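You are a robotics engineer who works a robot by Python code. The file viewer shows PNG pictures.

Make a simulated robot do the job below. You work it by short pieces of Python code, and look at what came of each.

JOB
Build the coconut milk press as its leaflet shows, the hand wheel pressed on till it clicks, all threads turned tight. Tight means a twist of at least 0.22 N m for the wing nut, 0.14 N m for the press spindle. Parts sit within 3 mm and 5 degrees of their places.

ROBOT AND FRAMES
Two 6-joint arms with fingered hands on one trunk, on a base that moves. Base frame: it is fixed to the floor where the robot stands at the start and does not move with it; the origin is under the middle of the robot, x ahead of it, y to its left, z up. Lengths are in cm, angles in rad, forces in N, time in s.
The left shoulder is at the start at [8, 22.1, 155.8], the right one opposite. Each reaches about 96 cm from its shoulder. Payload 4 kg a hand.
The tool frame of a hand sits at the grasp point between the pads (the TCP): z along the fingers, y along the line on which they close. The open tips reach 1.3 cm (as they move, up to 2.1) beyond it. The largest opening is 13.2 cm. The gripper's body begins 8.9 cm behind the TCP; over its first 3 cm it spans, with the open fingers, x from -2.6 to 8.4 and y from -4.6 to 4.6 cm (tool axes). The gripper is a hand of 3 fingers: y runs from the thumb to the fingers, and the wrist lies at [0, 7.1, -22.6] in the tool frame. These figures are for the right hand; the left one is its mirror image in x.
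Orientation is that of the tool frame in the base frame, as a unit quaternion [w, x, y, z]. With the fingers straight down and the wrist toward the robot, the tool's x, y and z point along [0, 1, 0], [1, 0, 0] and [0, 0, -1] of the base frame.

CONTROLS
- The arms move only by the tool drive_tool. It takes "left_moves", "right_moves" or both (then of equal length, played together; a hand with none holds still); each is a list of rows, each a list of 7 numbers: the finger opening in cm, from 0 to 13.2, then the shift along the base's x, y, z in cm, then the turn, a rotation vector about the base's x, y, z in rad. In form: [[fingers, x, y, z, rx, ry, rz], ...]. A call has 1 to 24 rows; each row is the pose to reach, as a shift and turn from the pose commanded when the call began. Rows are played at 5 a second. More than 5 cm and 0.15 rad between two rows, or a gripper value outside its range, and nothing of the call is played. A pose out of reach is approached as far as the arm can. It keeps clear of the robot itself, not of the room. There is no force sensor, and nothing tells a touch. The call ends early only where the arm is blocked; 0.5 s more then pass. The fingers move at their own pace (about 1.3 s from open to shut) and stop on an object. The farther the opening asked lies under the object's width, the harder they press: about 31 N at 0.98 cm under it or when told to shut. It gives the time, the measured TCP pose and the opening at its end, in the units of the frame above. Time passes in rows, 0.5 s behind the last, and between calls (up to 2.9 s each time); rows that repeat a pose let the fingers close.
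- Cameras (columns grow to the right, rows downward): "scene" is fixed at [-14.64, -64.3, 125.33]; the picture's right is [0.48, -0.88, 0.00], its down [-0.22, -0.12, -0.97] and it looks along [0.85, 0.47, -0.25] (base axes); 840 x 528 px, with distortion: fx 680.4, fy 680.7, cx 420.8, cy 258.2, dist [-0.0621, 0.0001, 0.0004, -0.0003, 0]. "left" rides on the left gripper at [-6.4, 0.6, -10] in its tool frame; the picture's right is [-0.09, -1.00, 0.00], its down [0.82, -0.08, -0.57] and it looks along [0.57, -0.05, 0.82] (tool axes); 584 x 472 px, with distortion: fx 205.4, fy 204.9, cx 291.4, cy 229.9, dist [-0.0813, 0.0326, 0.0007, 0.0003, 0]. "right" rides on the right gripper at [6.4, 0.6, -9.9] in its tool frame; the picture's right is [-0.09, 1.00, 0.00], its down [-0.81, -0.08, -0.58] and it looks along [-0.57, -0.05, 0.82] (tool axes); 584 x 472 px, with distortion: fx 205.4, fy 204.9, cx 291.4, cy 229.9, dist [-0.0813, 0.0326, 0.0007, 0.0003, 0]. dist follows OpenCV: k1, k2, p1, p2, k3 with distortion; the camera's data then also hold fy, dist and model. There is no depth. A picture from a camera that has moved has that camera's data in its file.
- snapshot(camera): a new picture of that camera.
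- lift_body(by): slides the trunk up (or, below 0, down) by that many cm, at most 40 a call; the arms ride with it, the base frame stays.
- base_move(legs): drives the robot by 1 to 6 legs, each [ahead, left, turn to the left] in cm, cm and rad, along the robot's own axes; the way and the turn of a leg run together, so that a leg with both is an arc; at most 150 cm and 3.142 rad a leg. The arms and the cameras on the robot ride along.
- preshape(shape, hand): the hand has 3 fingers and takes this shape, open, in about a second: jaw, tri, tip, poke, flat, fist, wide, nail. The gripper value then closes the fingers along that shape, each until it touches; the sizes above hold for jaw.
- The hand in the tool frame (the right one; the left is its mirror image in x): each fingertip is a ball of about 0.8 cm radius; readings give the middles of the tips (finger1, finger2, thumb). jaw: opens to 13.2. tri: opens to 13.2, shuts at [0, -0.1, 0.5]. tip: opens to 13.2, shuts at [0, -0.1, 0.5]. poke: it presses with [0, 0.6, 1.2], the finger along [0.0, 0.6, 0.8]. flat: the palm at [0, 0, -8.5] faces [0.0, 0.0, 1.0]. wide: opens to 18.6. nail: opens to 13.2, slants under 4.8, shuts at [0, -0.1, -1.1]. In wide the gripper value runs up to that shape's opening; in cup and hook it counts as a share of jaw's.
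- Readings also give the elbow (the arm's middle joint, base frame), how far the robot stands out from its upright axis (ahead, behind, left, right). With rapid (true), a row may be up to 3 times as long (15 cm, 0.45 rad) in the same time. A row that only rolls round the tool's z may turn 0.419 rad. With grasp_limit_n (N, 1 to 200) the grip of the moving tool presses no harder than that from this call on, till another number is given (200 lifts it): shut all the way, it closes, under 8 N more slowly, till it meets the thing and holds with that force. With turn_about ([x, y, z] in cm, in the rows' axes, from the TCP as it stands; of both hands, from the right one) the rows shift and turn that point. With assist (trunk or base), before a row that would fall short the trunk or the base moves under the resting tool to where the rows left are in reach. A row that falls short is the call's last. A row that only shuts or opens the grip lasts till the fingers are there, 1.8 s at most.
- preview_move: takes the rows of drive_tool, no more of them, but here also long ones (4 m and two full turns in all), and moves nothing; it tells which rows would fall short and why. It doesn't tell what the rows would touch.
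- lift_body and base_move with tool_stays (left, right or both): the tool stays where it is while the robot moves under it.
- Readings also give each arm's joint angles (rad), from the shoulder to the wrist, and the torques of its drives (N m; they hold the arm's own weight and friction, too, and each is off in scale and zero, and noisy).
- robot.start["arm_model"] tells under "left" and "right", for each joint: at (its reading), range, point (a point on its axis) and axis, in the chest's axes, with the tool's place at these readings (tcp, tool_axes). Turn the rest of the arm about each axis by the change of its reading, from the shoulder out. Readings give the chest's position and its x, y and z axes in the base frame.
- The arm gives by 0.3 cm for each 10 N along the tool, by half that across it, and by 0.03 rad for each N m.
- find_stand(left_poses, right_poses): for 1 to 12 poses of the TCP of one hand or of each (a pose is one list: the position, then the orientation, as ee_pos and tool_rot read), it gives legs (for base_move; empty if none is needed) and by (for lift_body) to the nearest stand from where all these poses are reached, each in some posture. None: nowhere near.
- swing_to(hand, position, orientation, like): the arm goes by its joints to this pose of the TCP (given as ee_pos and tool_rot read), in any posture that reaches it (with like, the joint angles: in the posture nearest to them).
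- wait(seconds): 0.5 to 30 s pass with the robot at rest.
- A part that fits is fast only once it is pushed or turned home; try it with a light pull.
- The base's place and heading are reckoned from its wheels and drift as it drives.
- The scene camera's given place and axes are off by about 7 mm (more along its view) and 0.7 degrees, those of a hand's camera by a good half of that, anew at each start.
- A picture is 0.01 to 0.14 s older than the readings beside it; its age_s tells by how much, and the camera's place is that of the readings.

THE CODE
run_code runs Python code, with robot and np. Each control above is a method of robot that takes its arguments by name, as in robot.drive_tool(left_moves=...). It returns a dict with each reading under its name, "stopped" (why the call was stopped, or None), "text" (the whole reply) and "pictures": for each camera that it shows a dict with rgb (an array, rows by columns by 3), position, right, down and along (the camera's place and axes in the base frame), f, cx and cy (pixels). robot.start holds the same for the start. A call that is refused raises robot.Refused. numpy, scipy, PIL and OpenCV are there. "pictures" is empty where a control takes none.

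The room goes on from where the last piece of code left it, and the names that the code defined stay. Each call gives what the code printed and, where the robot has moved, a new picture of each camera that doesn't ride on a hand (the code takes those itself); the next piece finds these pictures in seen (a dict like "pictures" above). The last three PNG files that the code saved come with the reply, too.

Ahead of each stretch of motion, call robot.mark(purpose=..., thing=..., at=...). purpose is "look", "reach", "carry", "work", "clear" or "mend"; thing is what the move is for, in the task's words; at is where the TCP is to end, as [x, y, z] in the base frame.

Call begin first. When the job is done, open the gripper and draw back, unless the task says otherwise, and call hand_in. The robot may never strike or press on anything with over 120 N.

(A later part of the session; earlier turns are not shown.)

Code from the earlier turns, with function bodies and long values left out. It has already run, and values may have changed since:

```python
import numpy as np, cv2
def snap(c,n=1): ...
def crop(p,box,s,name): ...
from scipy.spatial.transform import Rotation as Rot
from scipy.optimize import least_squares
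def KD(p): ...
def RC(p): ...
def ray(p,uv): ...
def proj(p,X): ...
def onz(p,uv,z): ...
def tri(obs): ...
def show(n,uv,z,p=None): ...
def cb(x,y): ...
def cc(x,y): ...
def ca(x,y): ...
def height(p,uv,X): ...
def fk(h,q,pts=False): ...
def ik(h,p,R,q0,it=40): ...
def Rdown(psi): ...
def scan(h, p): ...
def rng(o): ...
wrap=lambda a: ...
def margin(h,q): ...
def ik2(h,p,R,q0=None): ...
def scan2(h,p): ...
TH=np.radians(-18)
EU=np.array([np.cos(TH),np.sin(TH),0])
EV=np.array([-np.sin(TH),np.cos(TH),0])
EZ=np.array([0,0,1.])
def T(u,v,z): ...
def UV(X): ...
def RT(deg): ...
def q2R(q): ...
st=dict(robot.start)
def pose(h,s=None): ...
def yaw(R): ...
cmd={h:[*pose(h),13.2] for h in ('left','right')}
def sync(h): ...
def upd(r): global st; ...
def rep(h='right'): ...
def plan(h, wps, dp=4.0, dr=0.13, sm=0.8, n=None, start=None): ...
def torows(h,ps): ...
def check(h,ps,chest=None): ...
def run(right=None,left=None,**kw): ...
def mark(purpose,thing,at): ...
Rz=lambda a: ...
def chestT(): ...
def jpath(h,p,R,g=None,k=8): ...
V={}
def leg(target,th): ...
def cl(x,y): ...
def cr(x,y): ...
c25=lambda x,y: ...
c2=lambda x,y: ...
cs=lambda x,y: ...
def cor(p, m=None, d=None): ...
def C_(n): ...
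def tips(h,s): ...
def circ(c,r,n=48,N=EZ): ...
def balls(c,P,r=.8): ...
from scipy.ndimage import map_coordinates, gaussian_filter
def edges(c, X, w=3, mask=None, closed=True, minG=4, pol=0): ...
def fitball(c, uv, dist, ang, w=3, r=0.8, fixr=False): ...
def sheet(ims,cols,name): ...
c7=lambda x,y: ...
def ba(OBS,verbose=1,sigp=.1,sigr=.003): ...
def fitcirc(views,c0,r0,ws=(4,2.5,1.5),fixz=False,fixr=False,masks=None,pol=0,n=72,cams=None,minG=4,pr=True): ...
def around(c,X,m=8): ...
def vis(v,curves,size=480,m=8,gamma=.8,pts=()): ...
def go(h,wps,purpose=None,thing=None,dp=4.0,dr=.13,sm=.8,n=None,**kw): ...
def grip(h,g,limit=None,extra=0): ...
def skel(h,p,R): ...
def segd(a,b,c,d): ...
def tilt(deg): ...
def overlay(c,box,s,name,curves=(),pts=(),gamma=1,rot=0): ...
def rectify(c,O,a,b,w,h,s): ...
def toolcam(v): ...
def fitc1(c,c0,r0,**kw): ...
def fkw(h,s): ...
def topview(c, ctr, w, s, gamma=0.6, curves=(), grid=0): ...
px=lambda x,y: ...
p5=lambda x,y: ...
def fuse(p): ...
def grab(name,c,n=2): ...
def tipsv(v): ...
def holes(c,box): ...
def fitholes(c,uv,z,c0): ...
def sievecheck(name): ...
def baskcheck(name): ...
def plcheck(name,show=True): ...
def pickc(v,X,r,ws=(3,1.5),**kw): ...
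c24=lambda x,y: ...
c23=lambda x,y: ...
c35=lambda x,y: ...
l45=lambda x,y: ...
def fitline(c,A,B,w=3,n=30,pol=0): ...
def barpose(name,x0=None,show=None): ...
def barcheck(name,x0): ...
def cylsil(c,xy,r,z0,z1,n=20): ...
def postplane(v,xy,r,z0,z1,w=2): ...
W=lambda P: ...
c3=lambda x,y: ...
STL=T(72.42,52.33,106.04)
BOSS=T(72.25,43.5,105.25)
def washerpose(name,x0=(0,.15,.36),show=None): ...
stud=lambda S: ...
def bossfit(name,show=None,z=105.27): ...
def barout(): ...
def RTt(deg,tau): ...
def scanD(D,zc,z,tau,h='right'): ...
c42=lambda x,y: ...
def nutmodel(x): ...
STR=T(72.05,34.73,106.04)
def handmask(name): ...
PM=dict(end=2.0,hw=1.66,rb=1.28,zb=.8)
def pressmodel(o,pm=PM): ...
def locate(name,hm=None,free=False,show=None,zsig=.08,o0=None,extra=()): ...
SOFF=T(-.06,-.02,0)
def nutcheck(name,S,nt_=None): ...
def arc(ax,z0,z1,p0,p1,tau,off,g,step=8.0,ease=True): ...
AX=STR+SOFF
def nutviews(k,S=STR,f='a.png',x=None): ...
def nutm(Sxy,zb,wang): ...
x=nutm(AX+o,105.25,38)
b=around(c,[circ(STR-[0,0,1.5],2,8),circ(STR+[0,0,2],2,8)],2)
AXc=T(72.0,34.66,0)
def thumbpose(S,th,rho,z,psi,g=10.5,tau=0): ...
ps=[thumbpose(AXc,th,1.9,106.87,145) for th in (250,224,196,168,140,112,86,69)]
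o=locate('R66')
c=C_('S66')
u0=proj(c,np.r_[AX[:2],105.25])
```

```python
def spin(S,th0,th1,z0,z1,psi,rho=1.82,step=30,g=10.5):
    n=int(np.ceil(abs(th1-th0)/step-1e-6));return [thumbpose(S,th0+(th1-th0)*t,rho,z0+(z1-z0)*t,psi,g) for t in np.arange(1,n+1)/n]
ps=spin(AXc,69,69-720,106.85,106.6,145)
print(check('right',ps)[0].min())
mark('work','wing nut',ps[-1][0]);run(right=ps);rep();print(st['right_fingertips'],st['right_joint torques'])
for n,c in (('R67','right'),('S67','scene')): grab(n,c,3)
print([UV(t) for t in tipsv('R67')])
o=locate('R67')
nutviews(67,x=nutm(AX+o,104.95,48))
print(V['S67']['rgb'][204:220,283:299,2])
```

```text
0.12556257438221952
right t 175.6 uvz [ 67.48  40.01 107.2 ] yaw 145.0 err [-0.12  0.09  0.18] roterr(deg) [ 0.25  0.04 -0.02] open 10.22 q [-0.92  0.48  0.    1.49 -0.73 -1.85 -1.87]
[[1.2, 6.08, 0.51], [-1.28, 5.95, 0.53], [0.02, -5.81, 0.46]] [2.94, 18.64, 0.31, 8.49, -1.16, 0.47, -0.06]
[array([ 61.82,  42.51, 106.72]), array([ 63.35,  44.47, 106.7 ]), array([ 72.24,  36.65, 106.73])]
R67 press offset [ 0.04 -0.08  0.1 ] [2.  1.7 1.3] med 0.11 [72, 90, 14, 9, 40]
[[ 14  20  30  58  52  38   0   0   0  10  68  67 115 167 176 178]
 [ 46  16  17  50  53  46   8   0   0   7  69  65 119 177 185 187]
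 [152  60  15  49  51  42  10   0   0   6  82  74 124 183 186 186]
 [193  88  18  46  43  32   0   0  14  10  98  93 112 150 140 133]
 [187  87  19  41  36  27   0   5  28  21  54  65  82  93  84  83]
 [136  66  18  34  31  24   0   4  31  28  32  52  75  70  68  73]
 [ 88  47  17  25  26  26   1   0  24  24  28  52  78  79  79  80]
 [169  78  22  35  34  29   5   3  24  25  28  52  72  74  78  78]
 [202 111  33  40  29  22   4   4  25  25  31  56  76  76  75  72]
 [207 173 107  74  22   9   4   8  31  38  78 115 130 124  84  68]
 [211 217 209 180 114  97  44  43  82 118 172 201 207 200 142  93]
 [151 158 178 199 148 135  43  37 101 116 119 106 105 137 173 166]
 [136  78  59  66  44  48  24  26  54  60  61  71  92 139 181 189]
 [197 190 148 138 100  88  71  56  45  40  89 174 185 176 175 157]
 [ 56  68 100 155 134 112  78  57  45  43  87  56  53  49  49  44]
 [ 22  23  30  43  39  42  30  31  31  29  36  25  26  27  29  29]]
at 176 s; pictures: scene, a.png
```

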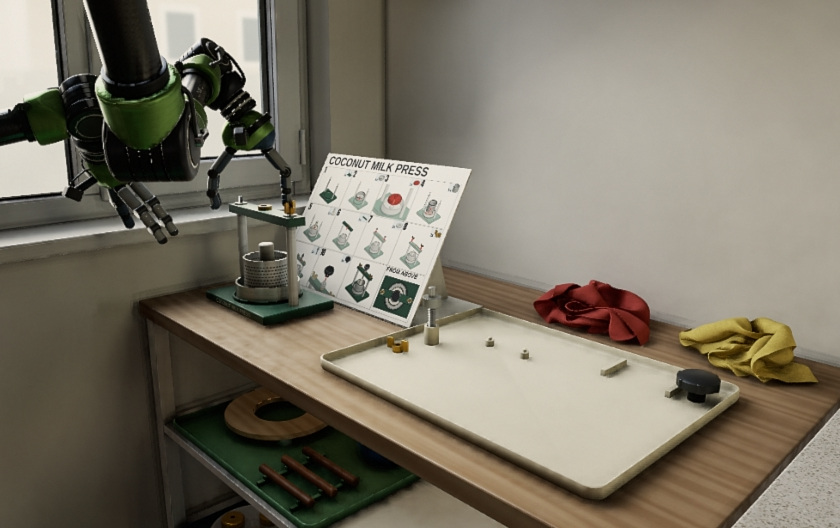

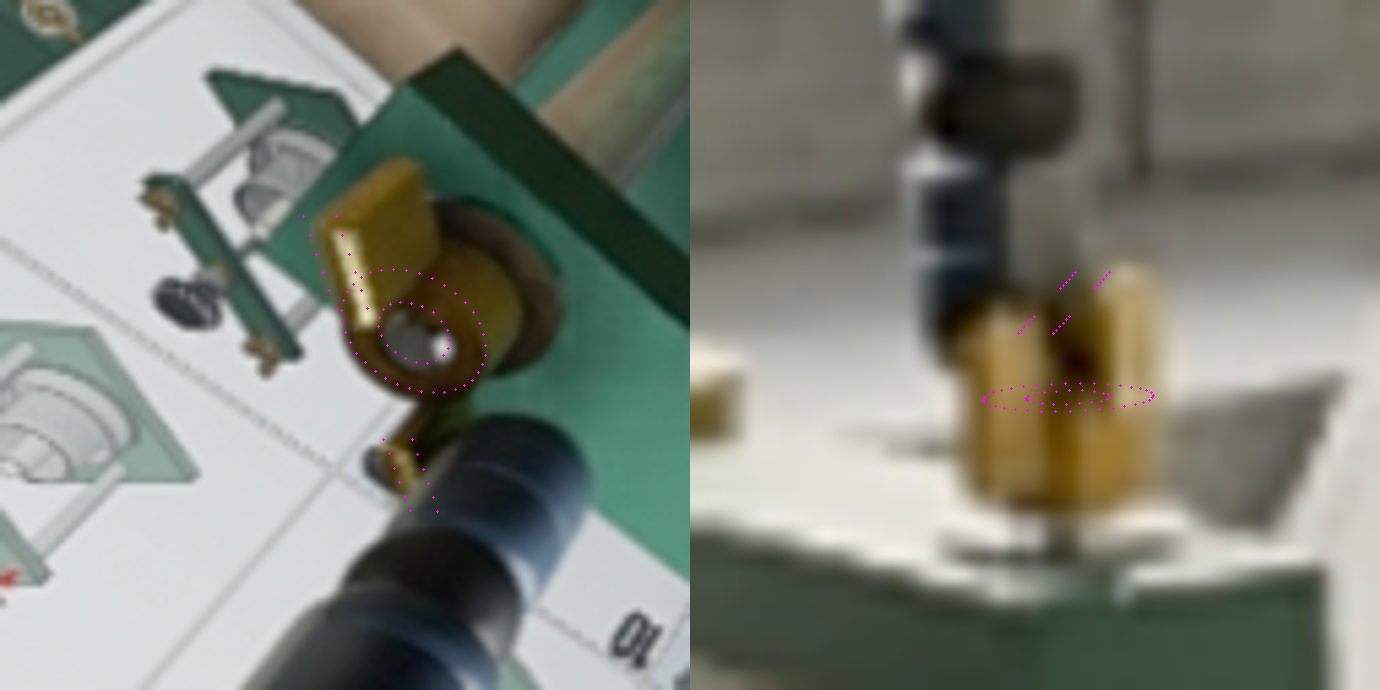

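```python
ims=[]
for n in ('R66','R67'):
    c=C_(n);b=around(c,[circ(STR-[0,0,1.4],1.4,8),circ(STR+[0,0,.3],1.4,8)],2);print(b)
    ims.append(overlay(c,(227,204,277,254),14,None,gamma=.55))
sheet(ims,2,'a.png')
```

```text
(150, 179, 206, 235)
(151, 179, 208, 236)
at 176 s; pictures: a.png
```

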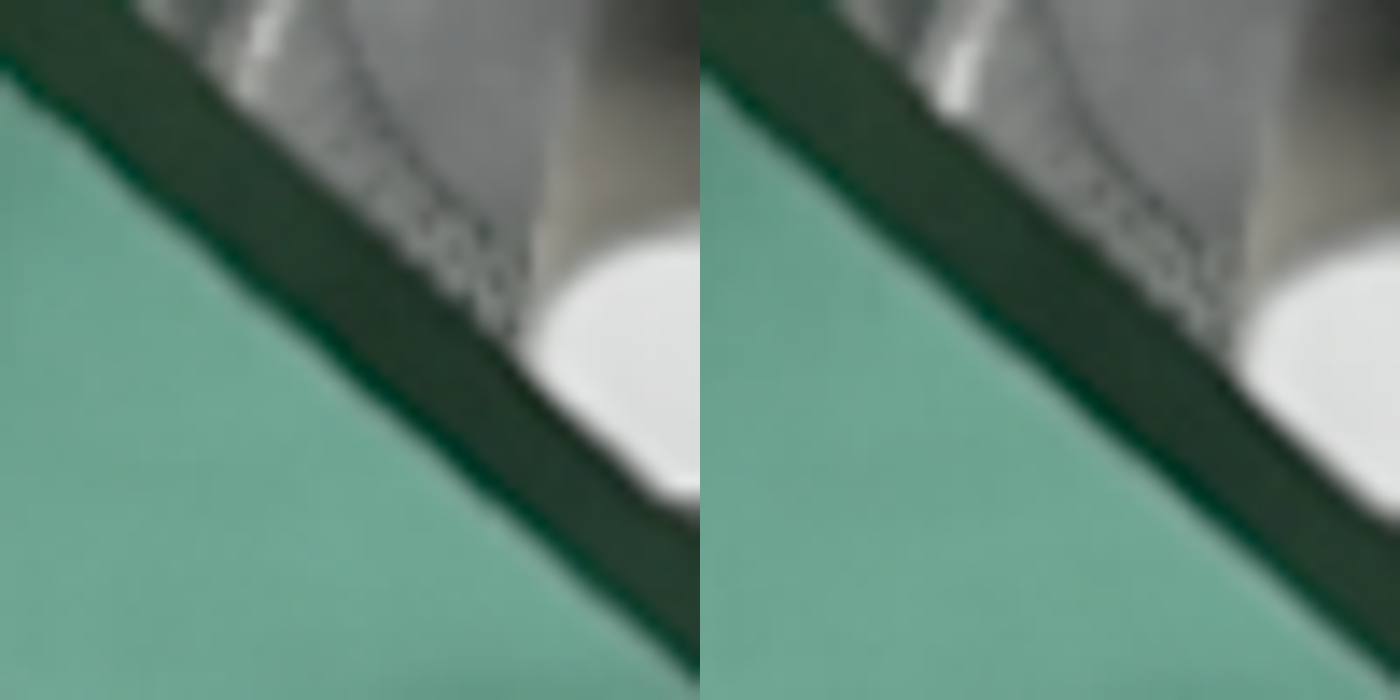

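```python
ims=[]
def hubz(n,S,z0,wang,o=None,show=True,r=.85):
    c=C_(n);o=locate(n) if o is None else o
    A=S+SOFF+o;x=np.array([0.,0.,z0+1.03+o[2]]);
    a=np.arange(60)/60*2*np.pi
    for w in (2,1.3):
        X=circ(np.r_[A[:2]+x[:2],x[2]],r,60);d=X-np.r_[A[:2],x[2]];tc=c['position']-A;tc[2]=0;tc/=np.linalg.norm(tc)
        wd=np.cos(np.radians(wang))*EU+np.sin(np.radians(wang))*EV
        mk=(d@tc/r<.1)&(abs(d@wd)/r<.9)
        E,N,I=edges(c,X,w,mk,minG=3)
        res=lambda y:np.r_[np.sum((proj(c,circ(np.r_[A[:2]+y[:2],y[2]],r,60)[I])-E)*N,1),y[:2]/.02]
        s=least_squares(res,x,loss='cauchy',f_scale=.3);x=s.x
    print(n,'nut bottom z %.3f'%(x[2]-o[2]-1.03),x[:2],len(I),np.median(abs(s.fun)))
    b=around(c,[circ(A-[0,0,1.4],1.4,8),circ(A+[0,0,.3],1.4,8)],2)
    return overlay(c,b,690/(b[2]-b[0]),None,[circ(np.r_[A[:2]+x[:2],x[2]],r,60),circ(np.r_[A[:2],104.72+o[2]],1.2,60),circ(A,.29,20)],E,gamma=.55)
ims=[hubz('R65',STR,105.25,38),hubz('R66',STR,105.2,46),hubz('R67',STR,105.,42)]
ims.append(overlay(C_('R67'),(151,179,208,236),12,None,gamma=.5))
sheet(ims,2,'a.png')
```

```text
R65 press offset [ 0.02 -0.14 -0.  ] [2.   1.7  1.31] med 0.10 [73, 90, 8, 7, 40]
R65 nut bottom z 105.302 [0.   0.11] 18 0.07242229242541921
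R66 press offset [-0.02 -0.02  0.04] [2.  1.7 1.3] med 0.14 [71, 90, 14, 10, 40]
R66 nut bottom z 105.268 [0.   0.07] 18 0.1154303874055414
R67 press offset [ 0.04 -0.08  0.1 ] [2.  1.7 1.3] med 0.11 [72, 90, 14, 9, 40]
R67 nut bottom z 105.018 [0.   0.08] 19 0.06673902840525768
at 176 s; pictures: a.png
```

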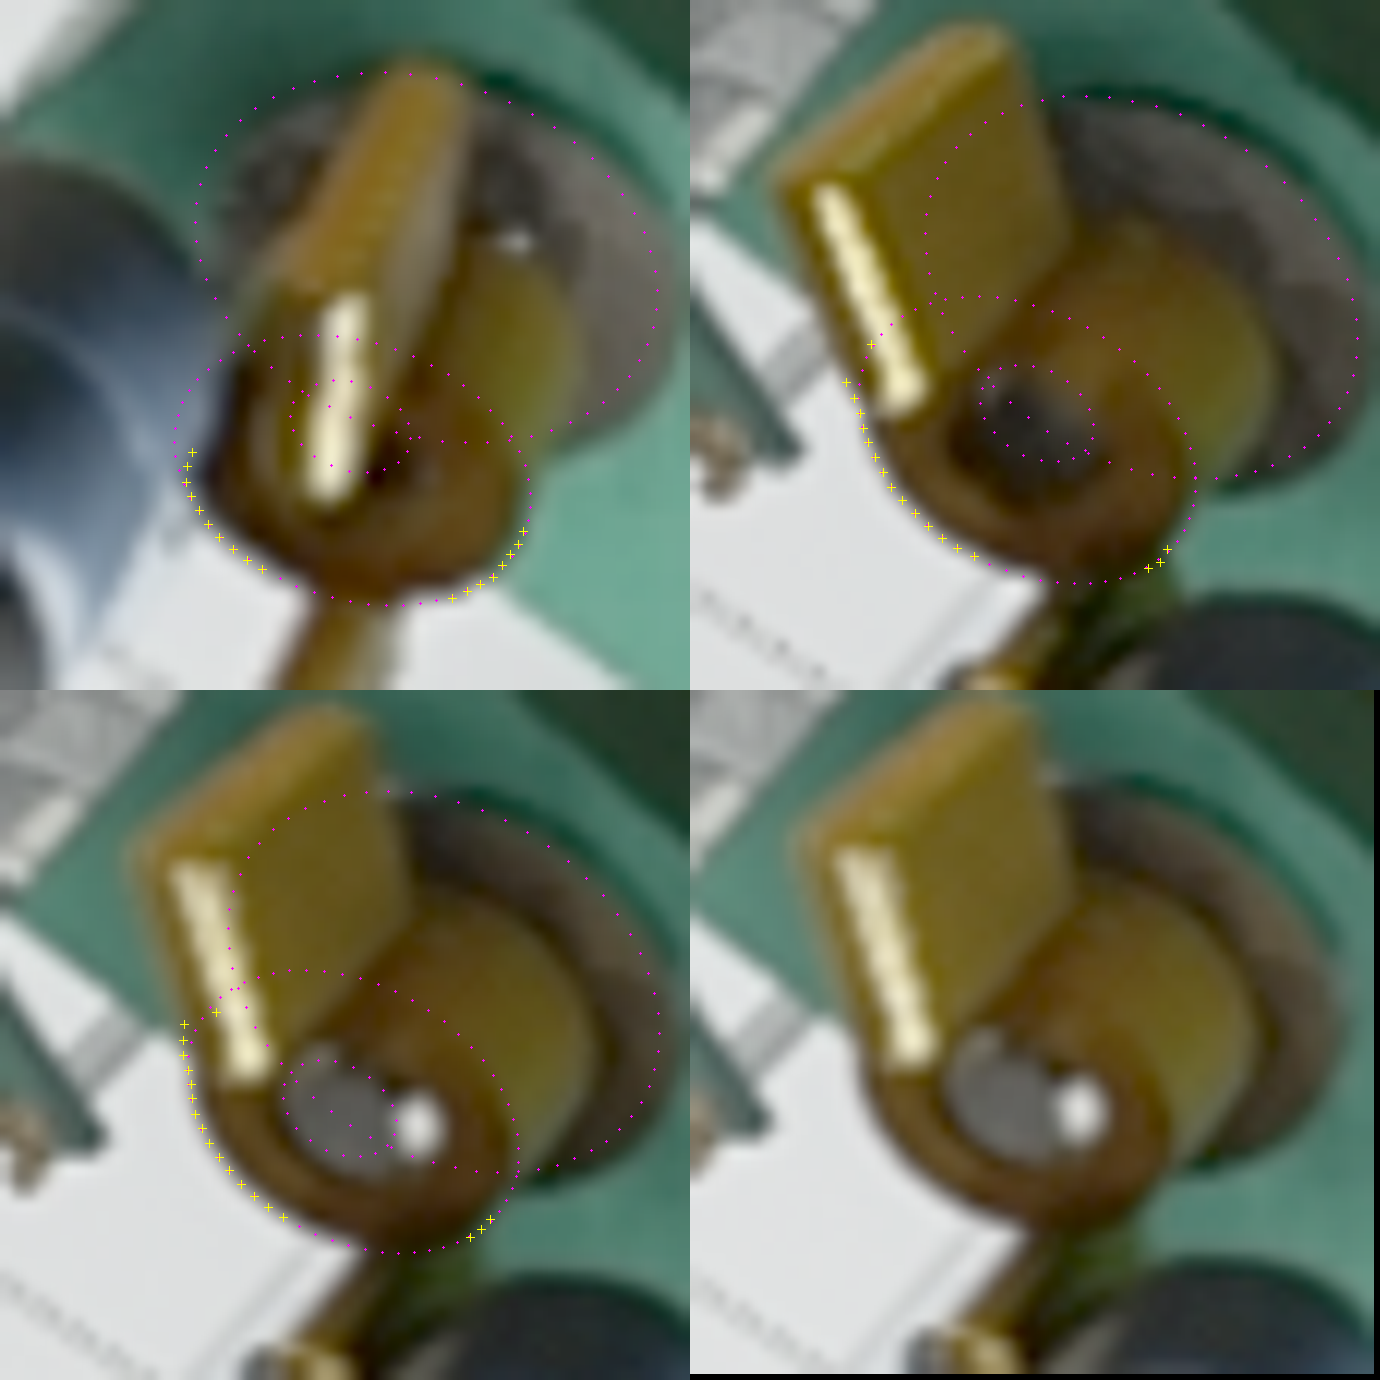

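```python
AXc=T(72.0,34.70,0)
ps=spin(AXc,69,69-464,106.6,106.42,145)
print(check('right',ps)[0].min())
mark('work','wing nut',ps[-1][0]);run(right=ps);rep();print(st['right_fingertips'],st['right_joint torques'])
for n,c in (('R68','right'),('S68','scene')): grab(n,c,4)
print([UV(t) for t in tipsv('R68')])
im=hubz('R68',STR,104.86,118)
nutviews(68,x=nutm(AX+T(0,.05,0),104.86,118))
im.save('b.png')
print(V['S68']['rgb'][204:220,280:299,2])
```

```text
0.13108873751191652
right t 180.0 uvz [ 68.41  37.21 106.77] yaw 145.2 err [-0.03 -0.01 -0.07] roterr(deg) [ 0.16 -0.02  0.2 ] open 10.51 q [-0.87  0.44  0.    1.56 -0.72 -1.83 -1.92]
[[1.2, 6.08, 0.51], [-1.28, 5.95, 0.53], [0.0, -6.62, 0.27]] [0.65, 17.25, 0.08, 7.6, -0.61, -0.46, -0.2]
[array([ 62.78,  39.75, 106.29]), array([ 64.3 ,  41.71, 106.28]), array([ 73.89,  33.48, 106.52])]
R68 press offset [ 0.04 -0.05 -0.11] [2.   1.7  1.32] med 0.11 [74, 90, 13, 8, 40]
R68 nut bottom z 104.841 [0.   0.09] 22 0.13053959189623704
[[  0   0   0   0   0  35 153 166 164 166 168 168 174 142  28  18  18  17  16]
 [ 16   0   0   0   1  40 164 176 175 175 177 178 190 160  32   0   0   0   0]
 [ 22   0   1   0   0  42 171 186 189 187 188 188 200 167  37   0   2   0   0]
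 [ 25   1   3   0   4  74 190 204 196 157 147 139 208 175  39   0   4   1   0]
 [ 29   2   2   0  26 136 210 214 186 134 121 121 204 172  37   0   3   0   0]
 [ 26   3   2   0   7  66  80  82  80  73  71  76  92  70   6   0   3   0   0]
 [ 40   0   0   0   0  26  10  10  16  18  15  26  30  16   0   0   3   2   0]
 [ 68  41  37  26  22  24   4   6  12  13   9  20  24  13   0   0   0   2   0]
 [206 183 170 144 137  56   4   3   8  10   6  16  18  11   0  11  12   2   4]
 [210 210 210 214 208  82   6   0   6   7   4  14  19  26  50 100  99  45  29]
 [205 205 208 213 214 143  63   7   9  12   9  27  37  75 142 204 204 132  78]
 [209 208 195 148 160 182 133  29   7   6  23  98 111 105 106 104 124 171 165]
 [211 214 202 132  78  70  55  23  28  26  29  63  74  76  79 100 138 182 192]
 [ 62 116 174 200 191 158 122  77  72  64  56  60  71  84 119 176 182 176 159]
 [ 22  34  48  58  81 102 123  98  98  79  67  55  51  53  45  52  52  49  45]
 [ 31  29  26  23  26  30  37  39  57  33  32  30  30  31  28  27  28  29  30]]
at 180 s; pictures: scene, a.png, b.png
```

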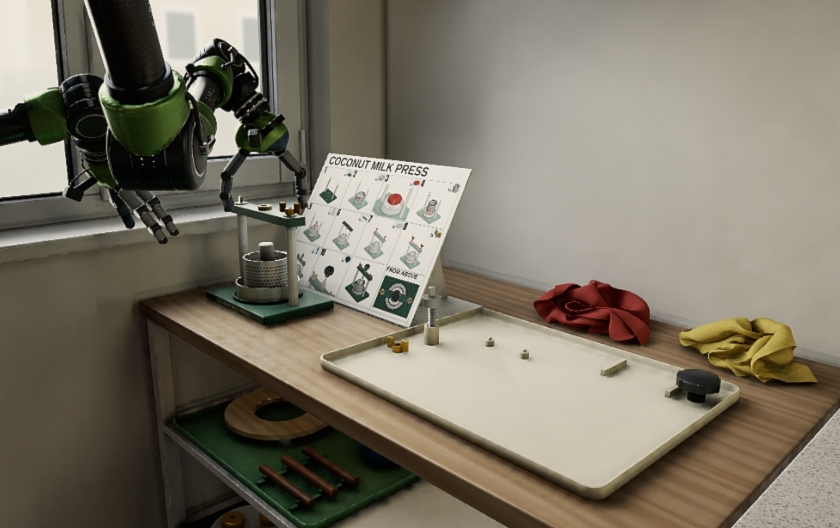

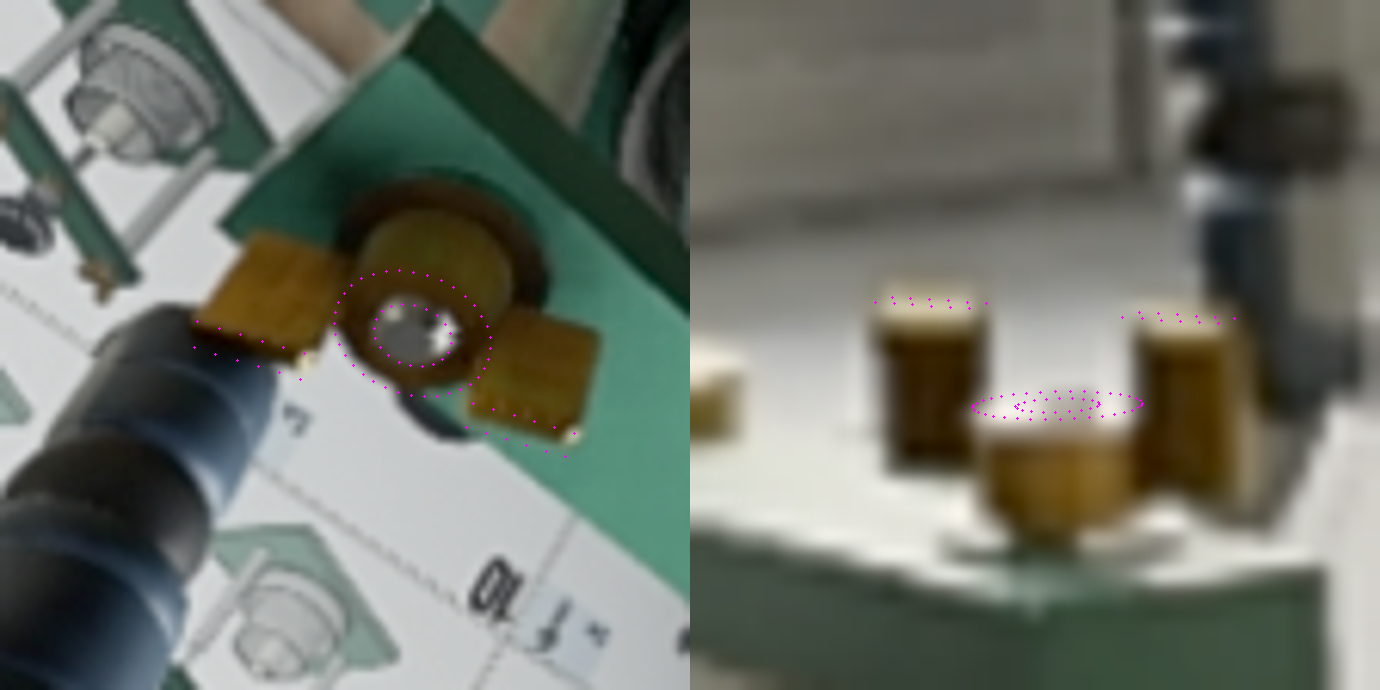

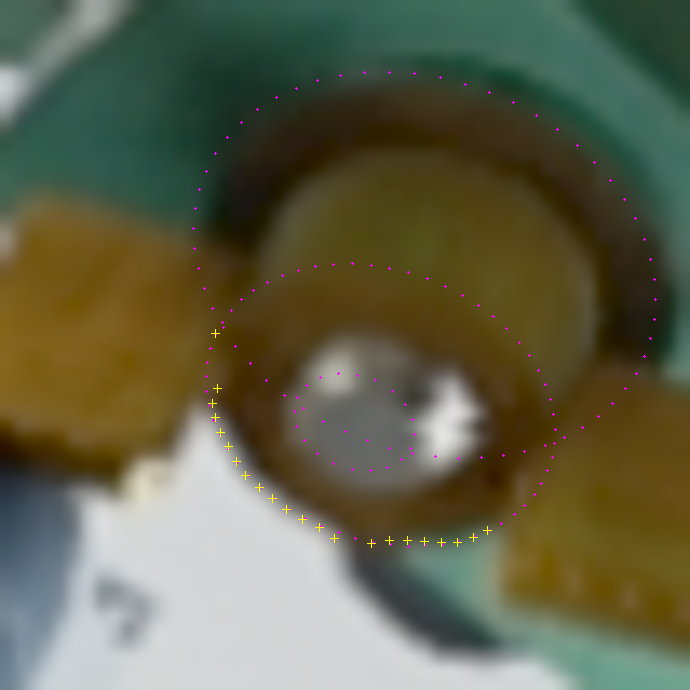

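```python
def yawrange(h,X,tau,psi0,dz=0,off=np.zeros(3),chest=None,lim=.02,q0=None):
    C=np.array(st['chest axes']).T;c=np.array(st['chest position'])+[0,0,dz]
    if chest is not None: C,c=chest
    q0=np.array(st[h+'_joint angles']) if q0 is None else q0
    R=RTt(psi0,tau);q0,e,m=ik(h,C.T@(X-R@off-c),C.T@R,q0,200)
    if e>.1 or m<lim: return None
    out=[]
    for s in (-1,1):
        q=q0;psi=psi0
        while abs(psi-psi0)<400:
            R=RTt(psi+3*s,tau);q2,e,m=ik(h,C.T@(X-R@off-c),C.T@R,q,60)
            if e>.1 or m<lim: break
            q=q2;psi+=3*s
        out.append(psi)
    return out
for dz in (0,7.2):
    for tau in (3,8,12,15,18,22):
        print(dz,tau,[yawrange('right',np.r_[S[:2],106.2],tau,170,dz) for S in (STR,BOSS+[0,0,2],STL)])
```

```text
0 3 [[122, 206], [113, 215], [128, 221]]
0 8 [[122, 206], [113, 212], [116, 218]]
0 12 [[122, 206], [110, 212], [86, 218]]
0 15 [[119, 206], [110, 212], [-121, 218]]
0 18 [[119, 206], [110, 212], [59, 218]]
0 22 [[119, 206], [107, 212], [65, 209]]
7.2 3 [[104, 209], [71, 215], [155, 221]]
7.2 8 [[101, 206], [74, 215], [158, 221]]
7.2 12 [[98, 206], [77, 215], [164, 221]]
7.2 15 [[95, 206], [74, 215], None]
7.2 18 [[92, 206], [71, 212], None]
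7.2 22 [[86, 206], [59, 212], None]
at 180 s; pictures: none, as the robot has not moved
```

```python
AXc=T(72.0,34.73,0)
ps=spin(AXc,325,145,106.42,106.36,145,rho=1.75)
print(check('right',ps)[0].min())
mark('work','wing nut',ps[-1][0]);run(right=ps);rep();print(st['right_fingertips'],st['right_joint torques'])
for n,c in (('R69','right'),('S69','scene')): grab(n,c,3)
print([UV(t) for t in tipsv('R69')])
im=hubz('R69',STR,104.78,118)
nutviews(69,x=nutm(AX+T(0,.05,0),104.78,118))
print(V['S69']['rgb'][204:220,280:299,2])
```

```text
0.1334430331444294
right t 181.9 uvz [ 65.61  37.84 106.71] yaw 142.7 err [ 0.09 -1.46 -0.07] roterr(deg) [-0.23  0.12 -2.34] open 10.71 q [-0.93  0.43  0.    1.57 -0.75 -1.9  -1.85]
[[1.2, 6.08, 0.51], [-1.28, 5.95, 0.53], [0.0, -7.09, 0.19]] [-11.84, 24.61, 0.99, 9.59, 4.49, 2.38, 0.3]
[array([ 60.06,  40.6 , 106.21]), array([ 61.67,  42.49, 106.18]), array([ 71.26,  33.57, 106.55])]
R69 press offset [-0.1  -0.09 -0.  ] [2.   1.7  1.31] med 0.13 [75, 90, 14, 8, 40]
R69 nut bottom z 105.009 [-0.   -0.03] 18 0.15560384556562107
[[161 161 163 177 193 142  38  10  20  26  29  48  59  61  54  87 158 177 174]
 [172 173 172 128  67  36  11   9  19  26  29  32  35  38  32  41 129 184 183]
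 [183 184 186 146  54  12  14   8  18  25  30  32  34  34  30  41 137 184 179]
 [190 190 193 160  62  16  15   4  12  23  27  29  31  30  25  34 110 134 118]
 [203 204 196 159  60  14   9   3   7  17  21  22  21  21  27  25  69  83  77]
 [164 157 146 120  47  14   4   7   8   7   8   9   9  17  40  59  72  71  71]
 [148 102  96  87  38  16   3   6  11   9   5  13  17  17  43  81  85  79  78]
 [209 208 204 175  70  20   6   4   6   4   0   8  10  10  39  75  77  81  79]
 [208 209 212 204  89  25   8   6   5   0   0  12  15  15  37  71  77  79  77]
 [205 205 208 203  92  27   7   5   5   0   0  16  19  25  59 120 121  86  72]
 [206 206 209 209 147  75  19   8   7   8   6  20  25  67 134 197 187 137  97]
 [210 210 202 179 165 152  80  71  57  43  24  25  36 110 118  90 103 166 169]
 [212 215 206 147  84  67  35  32  35  30  26  40  43  60  61  67 123 183 193]
 [ 67 118 180 202 191 172  97  67  61  43  35  35  35  58 119 175 180 171 161]
 [ 29  37  52  60  77 116 108 103  94  69  46  26  23  27  52  65  53  47  45]
 [ 36  33  28  26  28  37  33  37  40  32  31  30  31  30  30  29  26  27  29]]
at 182 s; pictures: scene, a.png
```

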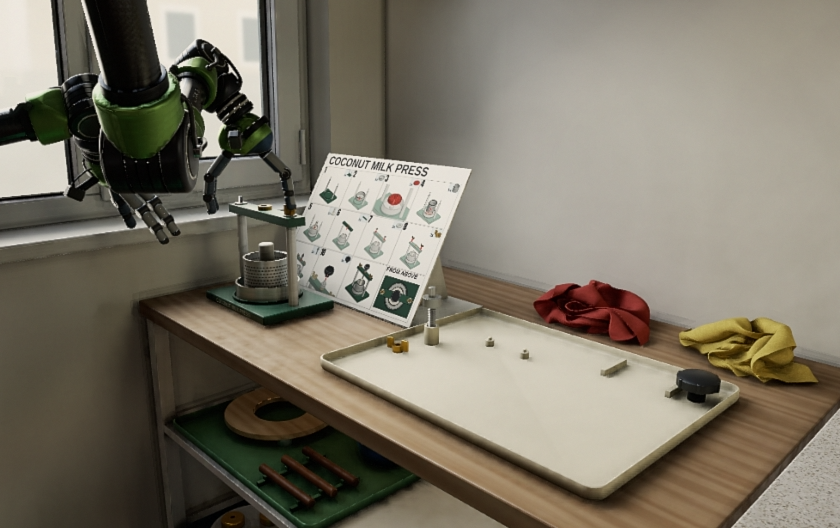

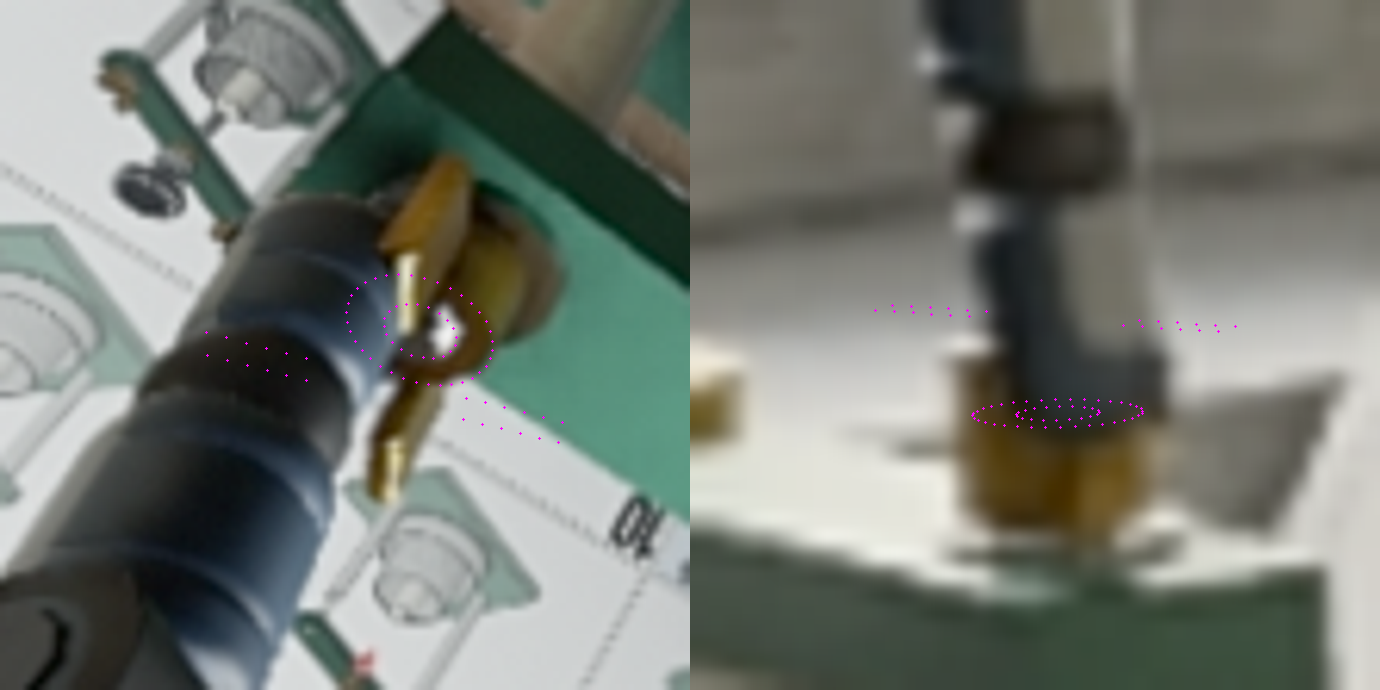

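```python
def wingfit(n,S,zb,w0,o=None,show=None):
    # fit wing angle from brass mask overlap
    c=C_(n);o=locate(n) if o is None else o;A=S+SOFF+o+T(0,.07,0)
    im=c['rgb'].astype(float);m=(im[...,0]>im[...,2]*1.5+6)&(im[...,0]>=im[...,1]*.97)
    best=[]
    for w in np.arange(w0-40,w0+40,1.):
        a=np.cos(np.radians(w))*EU+np.sin(np.radians(w))*EV;sc=[]
        nn=np.cross(EZ,a)
        X=np.array([np.r_[A[:2],zb+o[2]+h]+s*r*a+t*nn for s in (1,-1) for r in np.linspace(1.1,1.9,6) for h in np.linspace(.7,1.95,6) for t in (-.15,.15)])
        uv=proj(c,X);best.append((map_coordinates(m.astype(float),[uv[:,1],uv[:,0]],order=1).mean(),w))
    b=np.array(best);k=b[:,0]>b[:,0].max()-.03;w=np.average(b[k,1]);print(n,'wing %.1f'%w,'score %.2f'%b[:,0].max());return w
for n,z,w in (('R65',105.3,38),('R66',105.27,45),('R67',105.02,42),('R68',104.85,118),('R69',104.82,35)): wingfit(n,STR,z,w)
def dirv(a): return np.cos(np.radians(a))*EU+np.sin(np.radians(a))*EV
B=thumbpose(AXc,256,1.85,106.28,145)
ps=[(cmd['right'][0]*.55+B[0]*.45+.1*dirv(215),B[1],10.5),(B[0]+.1*dirv(215),B[1],10.5),B]
C0=thumbpose(AXc,248,1.78,106.28,145)
ps+=[(C0[0]+d*dirv(135),B[1],10.5) for d in (.2,.7,1.2)]
print(check('right',ps)[0].min())
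mark('work','wing nut',ps[-1][0]);run(right=ps,grasp_limit_n=200);rep();print(st['right_fingertips'],st['right_joint torques'])
for n,c in (('R70','right'),('S70','scene')): grab(n,c,3)
print([UV(t) for t in tipsv('R70')])
w=wingfit('R70',STR,104.8,20)
nutviews(70,x=nutm(AX+T(0,.05,0),104.8,w))
```

```text
R65 press offset [ 0.02 -0.14 -0.  ] [2.   1.7  1.31] med 0.10 [73, 90, 8, 7, 40]
R65 wing 32.0 score 0.74
R66 press offset [-0.02 -0.02  0.04] [2.  1.7 1.3] med 0.14 [71, 90, 14, 10, 40]
R66 wing 37.0 score 0.68
R67 press offset [ 0.04 -0.08  0.1 ] [2.  1.7 1.3] med 0.11 [72, 90, 14, 9, 40]
R67 wing 34.0 score 0.70
R68 press offset [ 0.04 -0.05 -0.11] [2.   1.7  1.32] med 0.11 [74, 90, 13, 8, 40]
R68 wing 121.3 score 0.94
R69 press offset [-0.1  -0.09 -0.  ] [2.   1.7  1.31] med 0.13 [75, 90, 14, 8, 40]
R69 wing 25.5 score 0.74
0.13428530988370357
right t 183.8 uvz [ 65.63  37.12 106.66] yaw 144.6 err [ 0.2  -0.37 -0.04] roterr(deg) [-0.09 -0.07 -0.38] open 10.42 q [-0.92  0.39  0.    1.62 -0.74 -1.88 -1.9 ]
[[1.2, 6.08, 0.51], [-1.28, 5.95, 0.53], [-0.1, -6.08, 0.35]] [-4.08, 17.48, 0.54, 7.88, 1.61, 0.03, 0.01]
[array([ 59.95,  39.61, 106.18]), array([ 61.49,  41.56, 106.16]), array([ 70.62,  33.63, 106.35])]
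R70 press offset [-0.26 -0.06  0.07] [2.   1.72 1.32] med 0.54 [58, 67, 12, 6, 40]
R70 wing -5.5 score 0.44
at 184 s; pictures: scene, a.png
```

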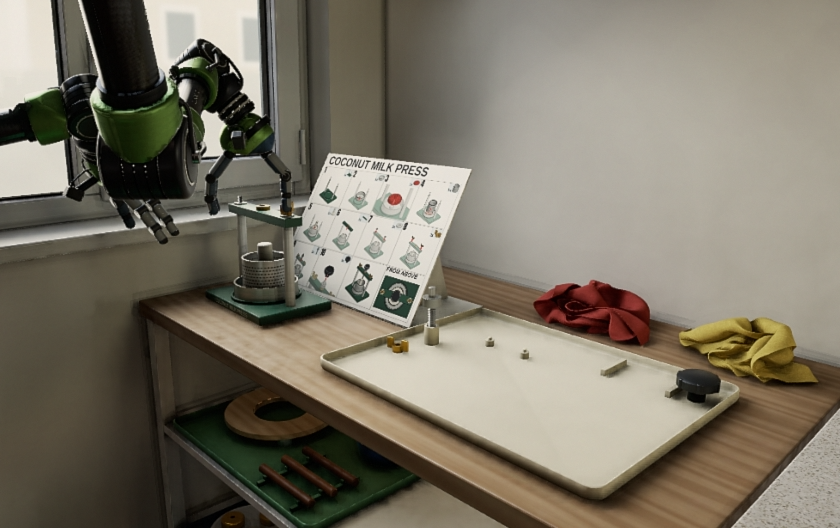

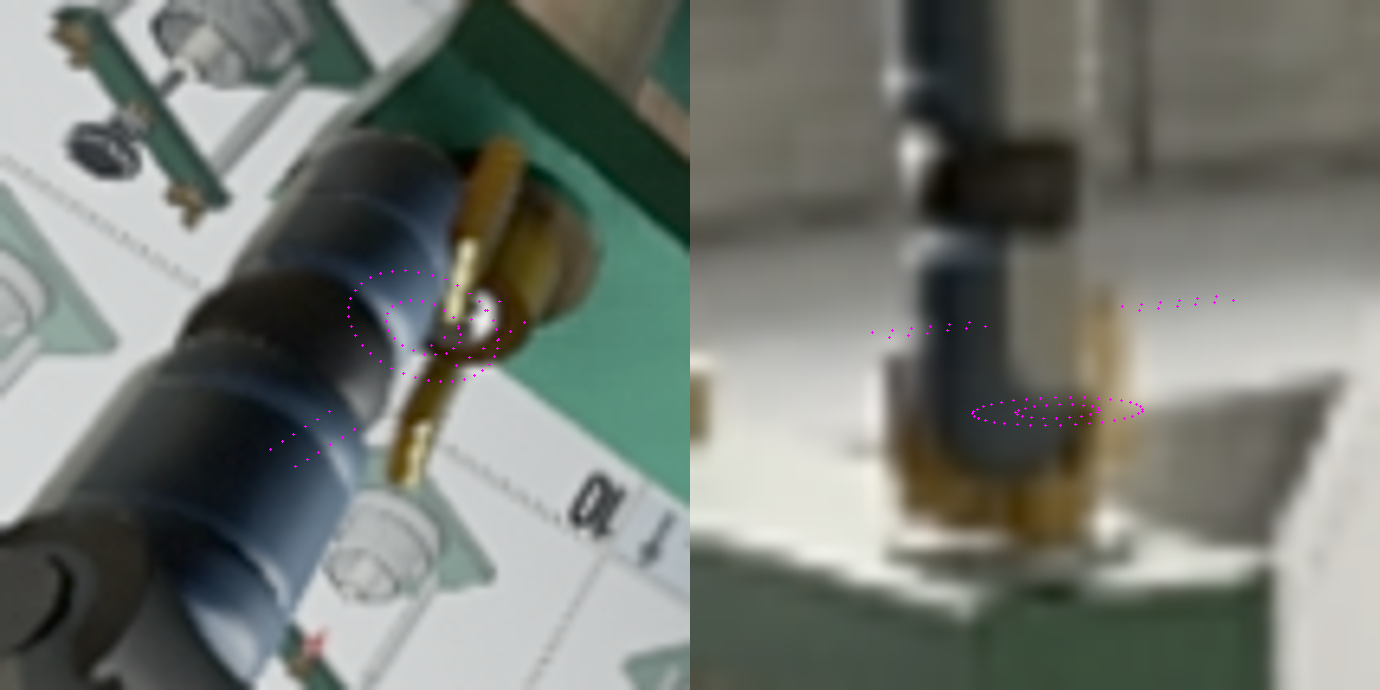

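```python
print(PM)
ims=[overlay(C_(n),(195,190,345,335),4.6,None,gamma=.7) for n in ('S68','S70')]
ims+=[overlay(C_('R70'),(60,40,460,400),1.72,None,[X for X,_ in pressmodel(np.zeros(3),PM)],gamma=.7),overlay(C_('R68'),(60,40,460,400),1.72,None,[X for X,_ in pressmodel(np.zeros(3),PM)],gamma=.7)]
sheet(ims,2,'a.png')
```

```text
{'end': 2.0, 'hw': 1.66, 'rb': 1.28, 'zb': 0.8}
at 184 s; pictures: a.png
```

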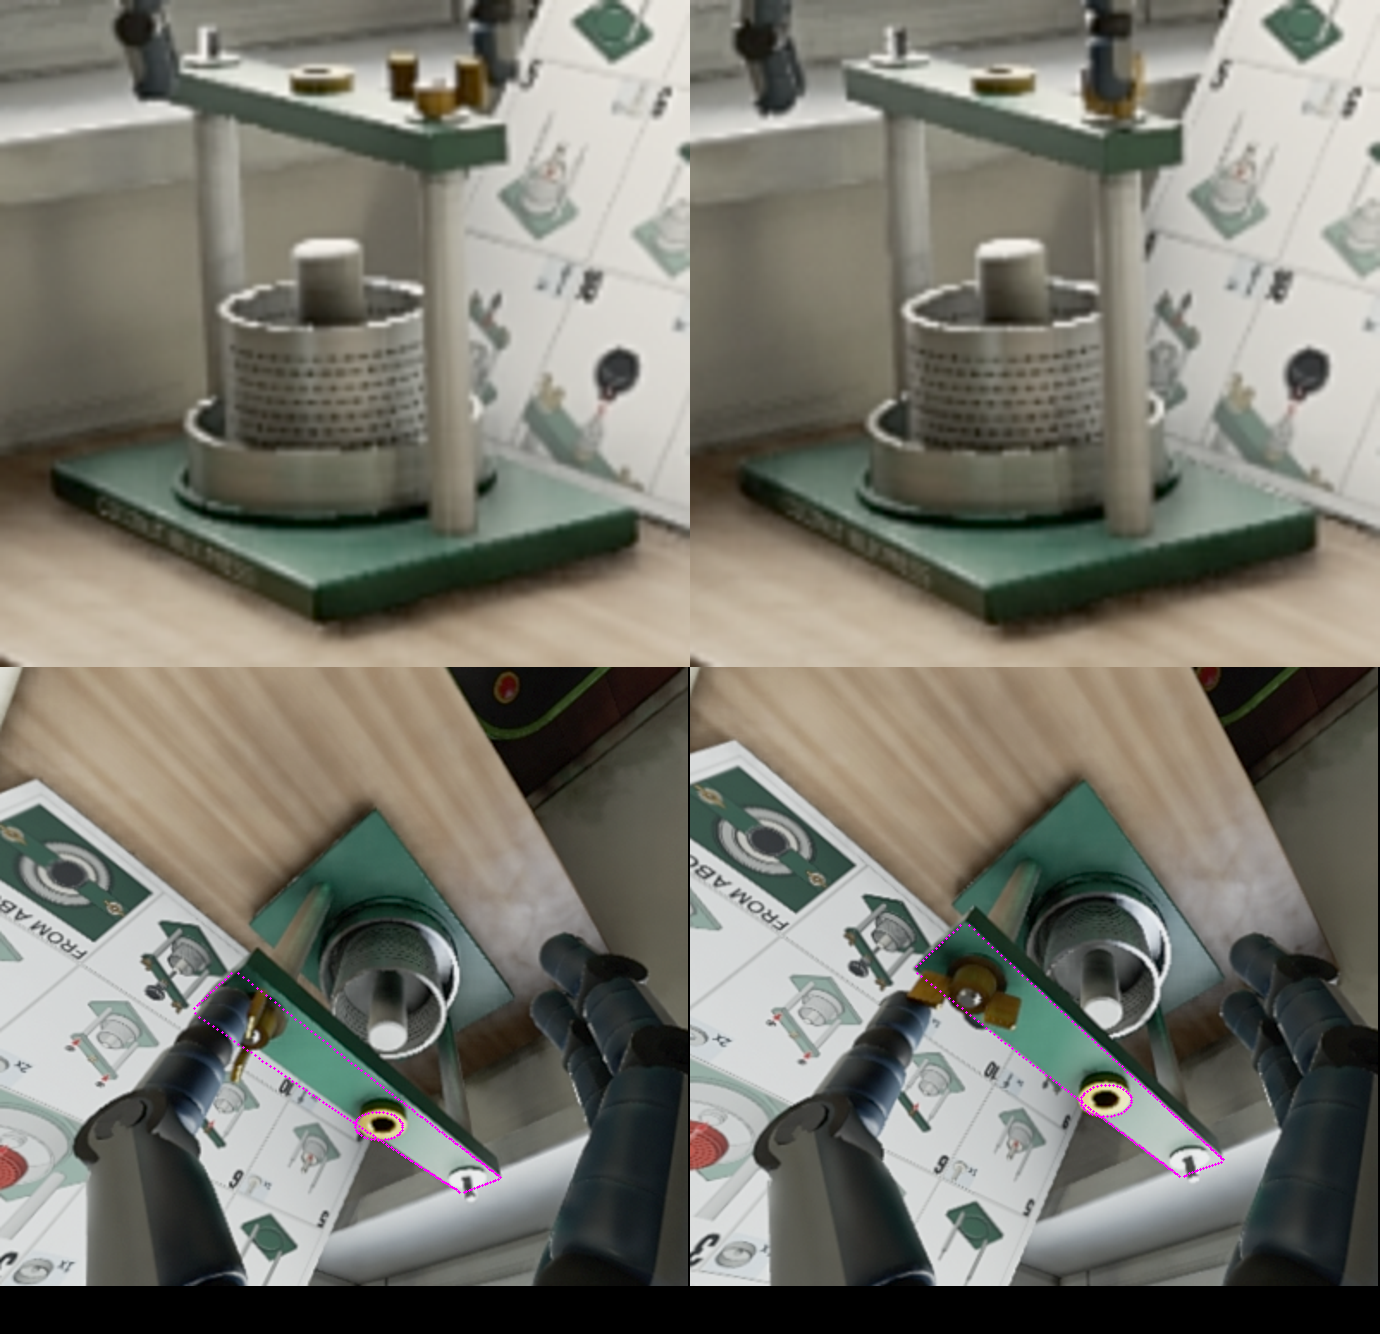

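```python
PC0=np.r_[(STR+STL)[:2]/2,104.47]
def pxf(X,x):
    # press-model point(s) -> world for press pose x=(dx,dy,dz,yaw)
    return (np.array(X)-PC0)@Rot.from_rotvec([0,0,x[3]]).as_matrix().T+PC0+x[:3]
PX=np.r_[T(-.33,0,0),np.radians(-2.1)]
def locate2(name,x0=None,hm=None,show=None,zsig=.08,extra=(),ws=(3.5,2,1.5),boss=True,pr=True):
    c=cor(V[name]);x=np.array(PX if x0 is None else x0,float);x[2]=0
    M=pressmodel(np.zeros(3),PM)
    if not boss: M=M[:4]
    for w in ws:
        dat=[]
        for X0,cl_ in M:
            X=pxf(X0,x);uv=proj(c,X);mk=((X-c['position'])@c['along']>3)&(uv[:,0]>3)&(uv[:,0]<580)&(uv[:,1]>3)&(uv[:,1]<400)
            if hm is not None: mk&=~hm[np.clip(uv[:,1].round().astype(int),0,471),np.clip(uv[:,0].round().astype(int),0,583)]
            dat.append(edges(c,X,w,mk,closed=cl_,minG=2.5))
        res=lambda y:np.concatenate([np.sum((proj(c,pxf(X0[I],y))-E)*N,1) for (X0,_),(E,N,I) in zip(M,dat) if len(I)]+[[y[2]/zsig*.5]])
        s=least_squares(res,x,loss='cauchy',f_scale=.4,x_scale=[1,1,1,.1]);x=s.x
    if pr: print(name,'press',UV(x[:3]),'yaw %.2f'%np.degrees(x[3]),'med %.2f'%np.median(abs(s.fun)),[len(d[2]) for d in dat],'R',UV(pxf(STR,x)),'B',UV(pxf(BOSS,x)),'L',UV(pxf(STL,x)))
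    if show: overlay(c,(100,60,480,400),3.4,show,[pxf(X,x) for X,_ in M]+list(extra),np.vstack([d[0] for d in dat if len(d[2])]),gamma=.8)
    return x
for n in ('R65','R66','R67','R68','R69'): locate2(n,np.zeros(4))
x=locate2('R70',show='a.png')
for tau in (12,15,18,22):
    for dz in (4,7.2,7.5): print(tau,dz,yawrange('right',np.r_[pxf(STR,x)[:2],106.2],tau,170,dz))
```

```text
R65 press [-0.15 -0.32  0.19] yaw 0.06 med 0.19 [71, 90, 11, 5, 40] R [ 71.91  34.41 106.23] B [ 72.1   43.18 105.44] L [ 72.26  52.01 106.23]
R66 press [-0.21 -0.18  0.27] yaw 0.15 med 0.10 [69, 89, 8, 9, 40] R [ 71.87  34.55 106.31] B [ 72.04  43.32 105.52] L [ 72.19  52.15 106.31]
R67 press [-0.04 -0.08  0.18] yaw 0.15 med 0.29 [75, 90, 14, 8, 39] R [ 72.04  34.65 106.22] B [ 72.21  43.42 105.43] L [ 72.36  52.25 106.22]
R68 press [-0.22 -0.43  0.26] yaw 0.13 med 0.10 [72, 89, 5, 6, 40] R [ 71.85  34.3  106.3 ] B [ 72.03  43.07 105.51] L [ 72.18  51.9  106.3 ]
R69 press [-0.18 -0.11  0.06] yaw 0.12 med 0.29 [77, 90, 14, 10, 40] R [ 71.88  34.62 106.1 ] B [ 72.07  43.39 105.31] L [ 72.22  52.22 106.1 ]
R70 press [-0.44 -0.16  0.17] yaw -1.50 med 0.19 [76, 90, 11, 9, 40] R [ 71.38  34.58 106.21] B [ 71.81  43.34 105.42] L [ 72.21  52.17 106.21]
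12 4 [110, 206]
12 7.2 [98, 209]
12 7.5 [98, 209]
15 4 [110, 206]
15 7.2 [98, 206]
15 7.5 [95, 206]
18 4 [107, 206]
18 7.2 [95, 206]
18 7.5 [92, 206]
22 4 [104, 206]
22 7.2 [89, 206]
22 7.5 [86, 206]
at 184 s; pictures: a.png
```

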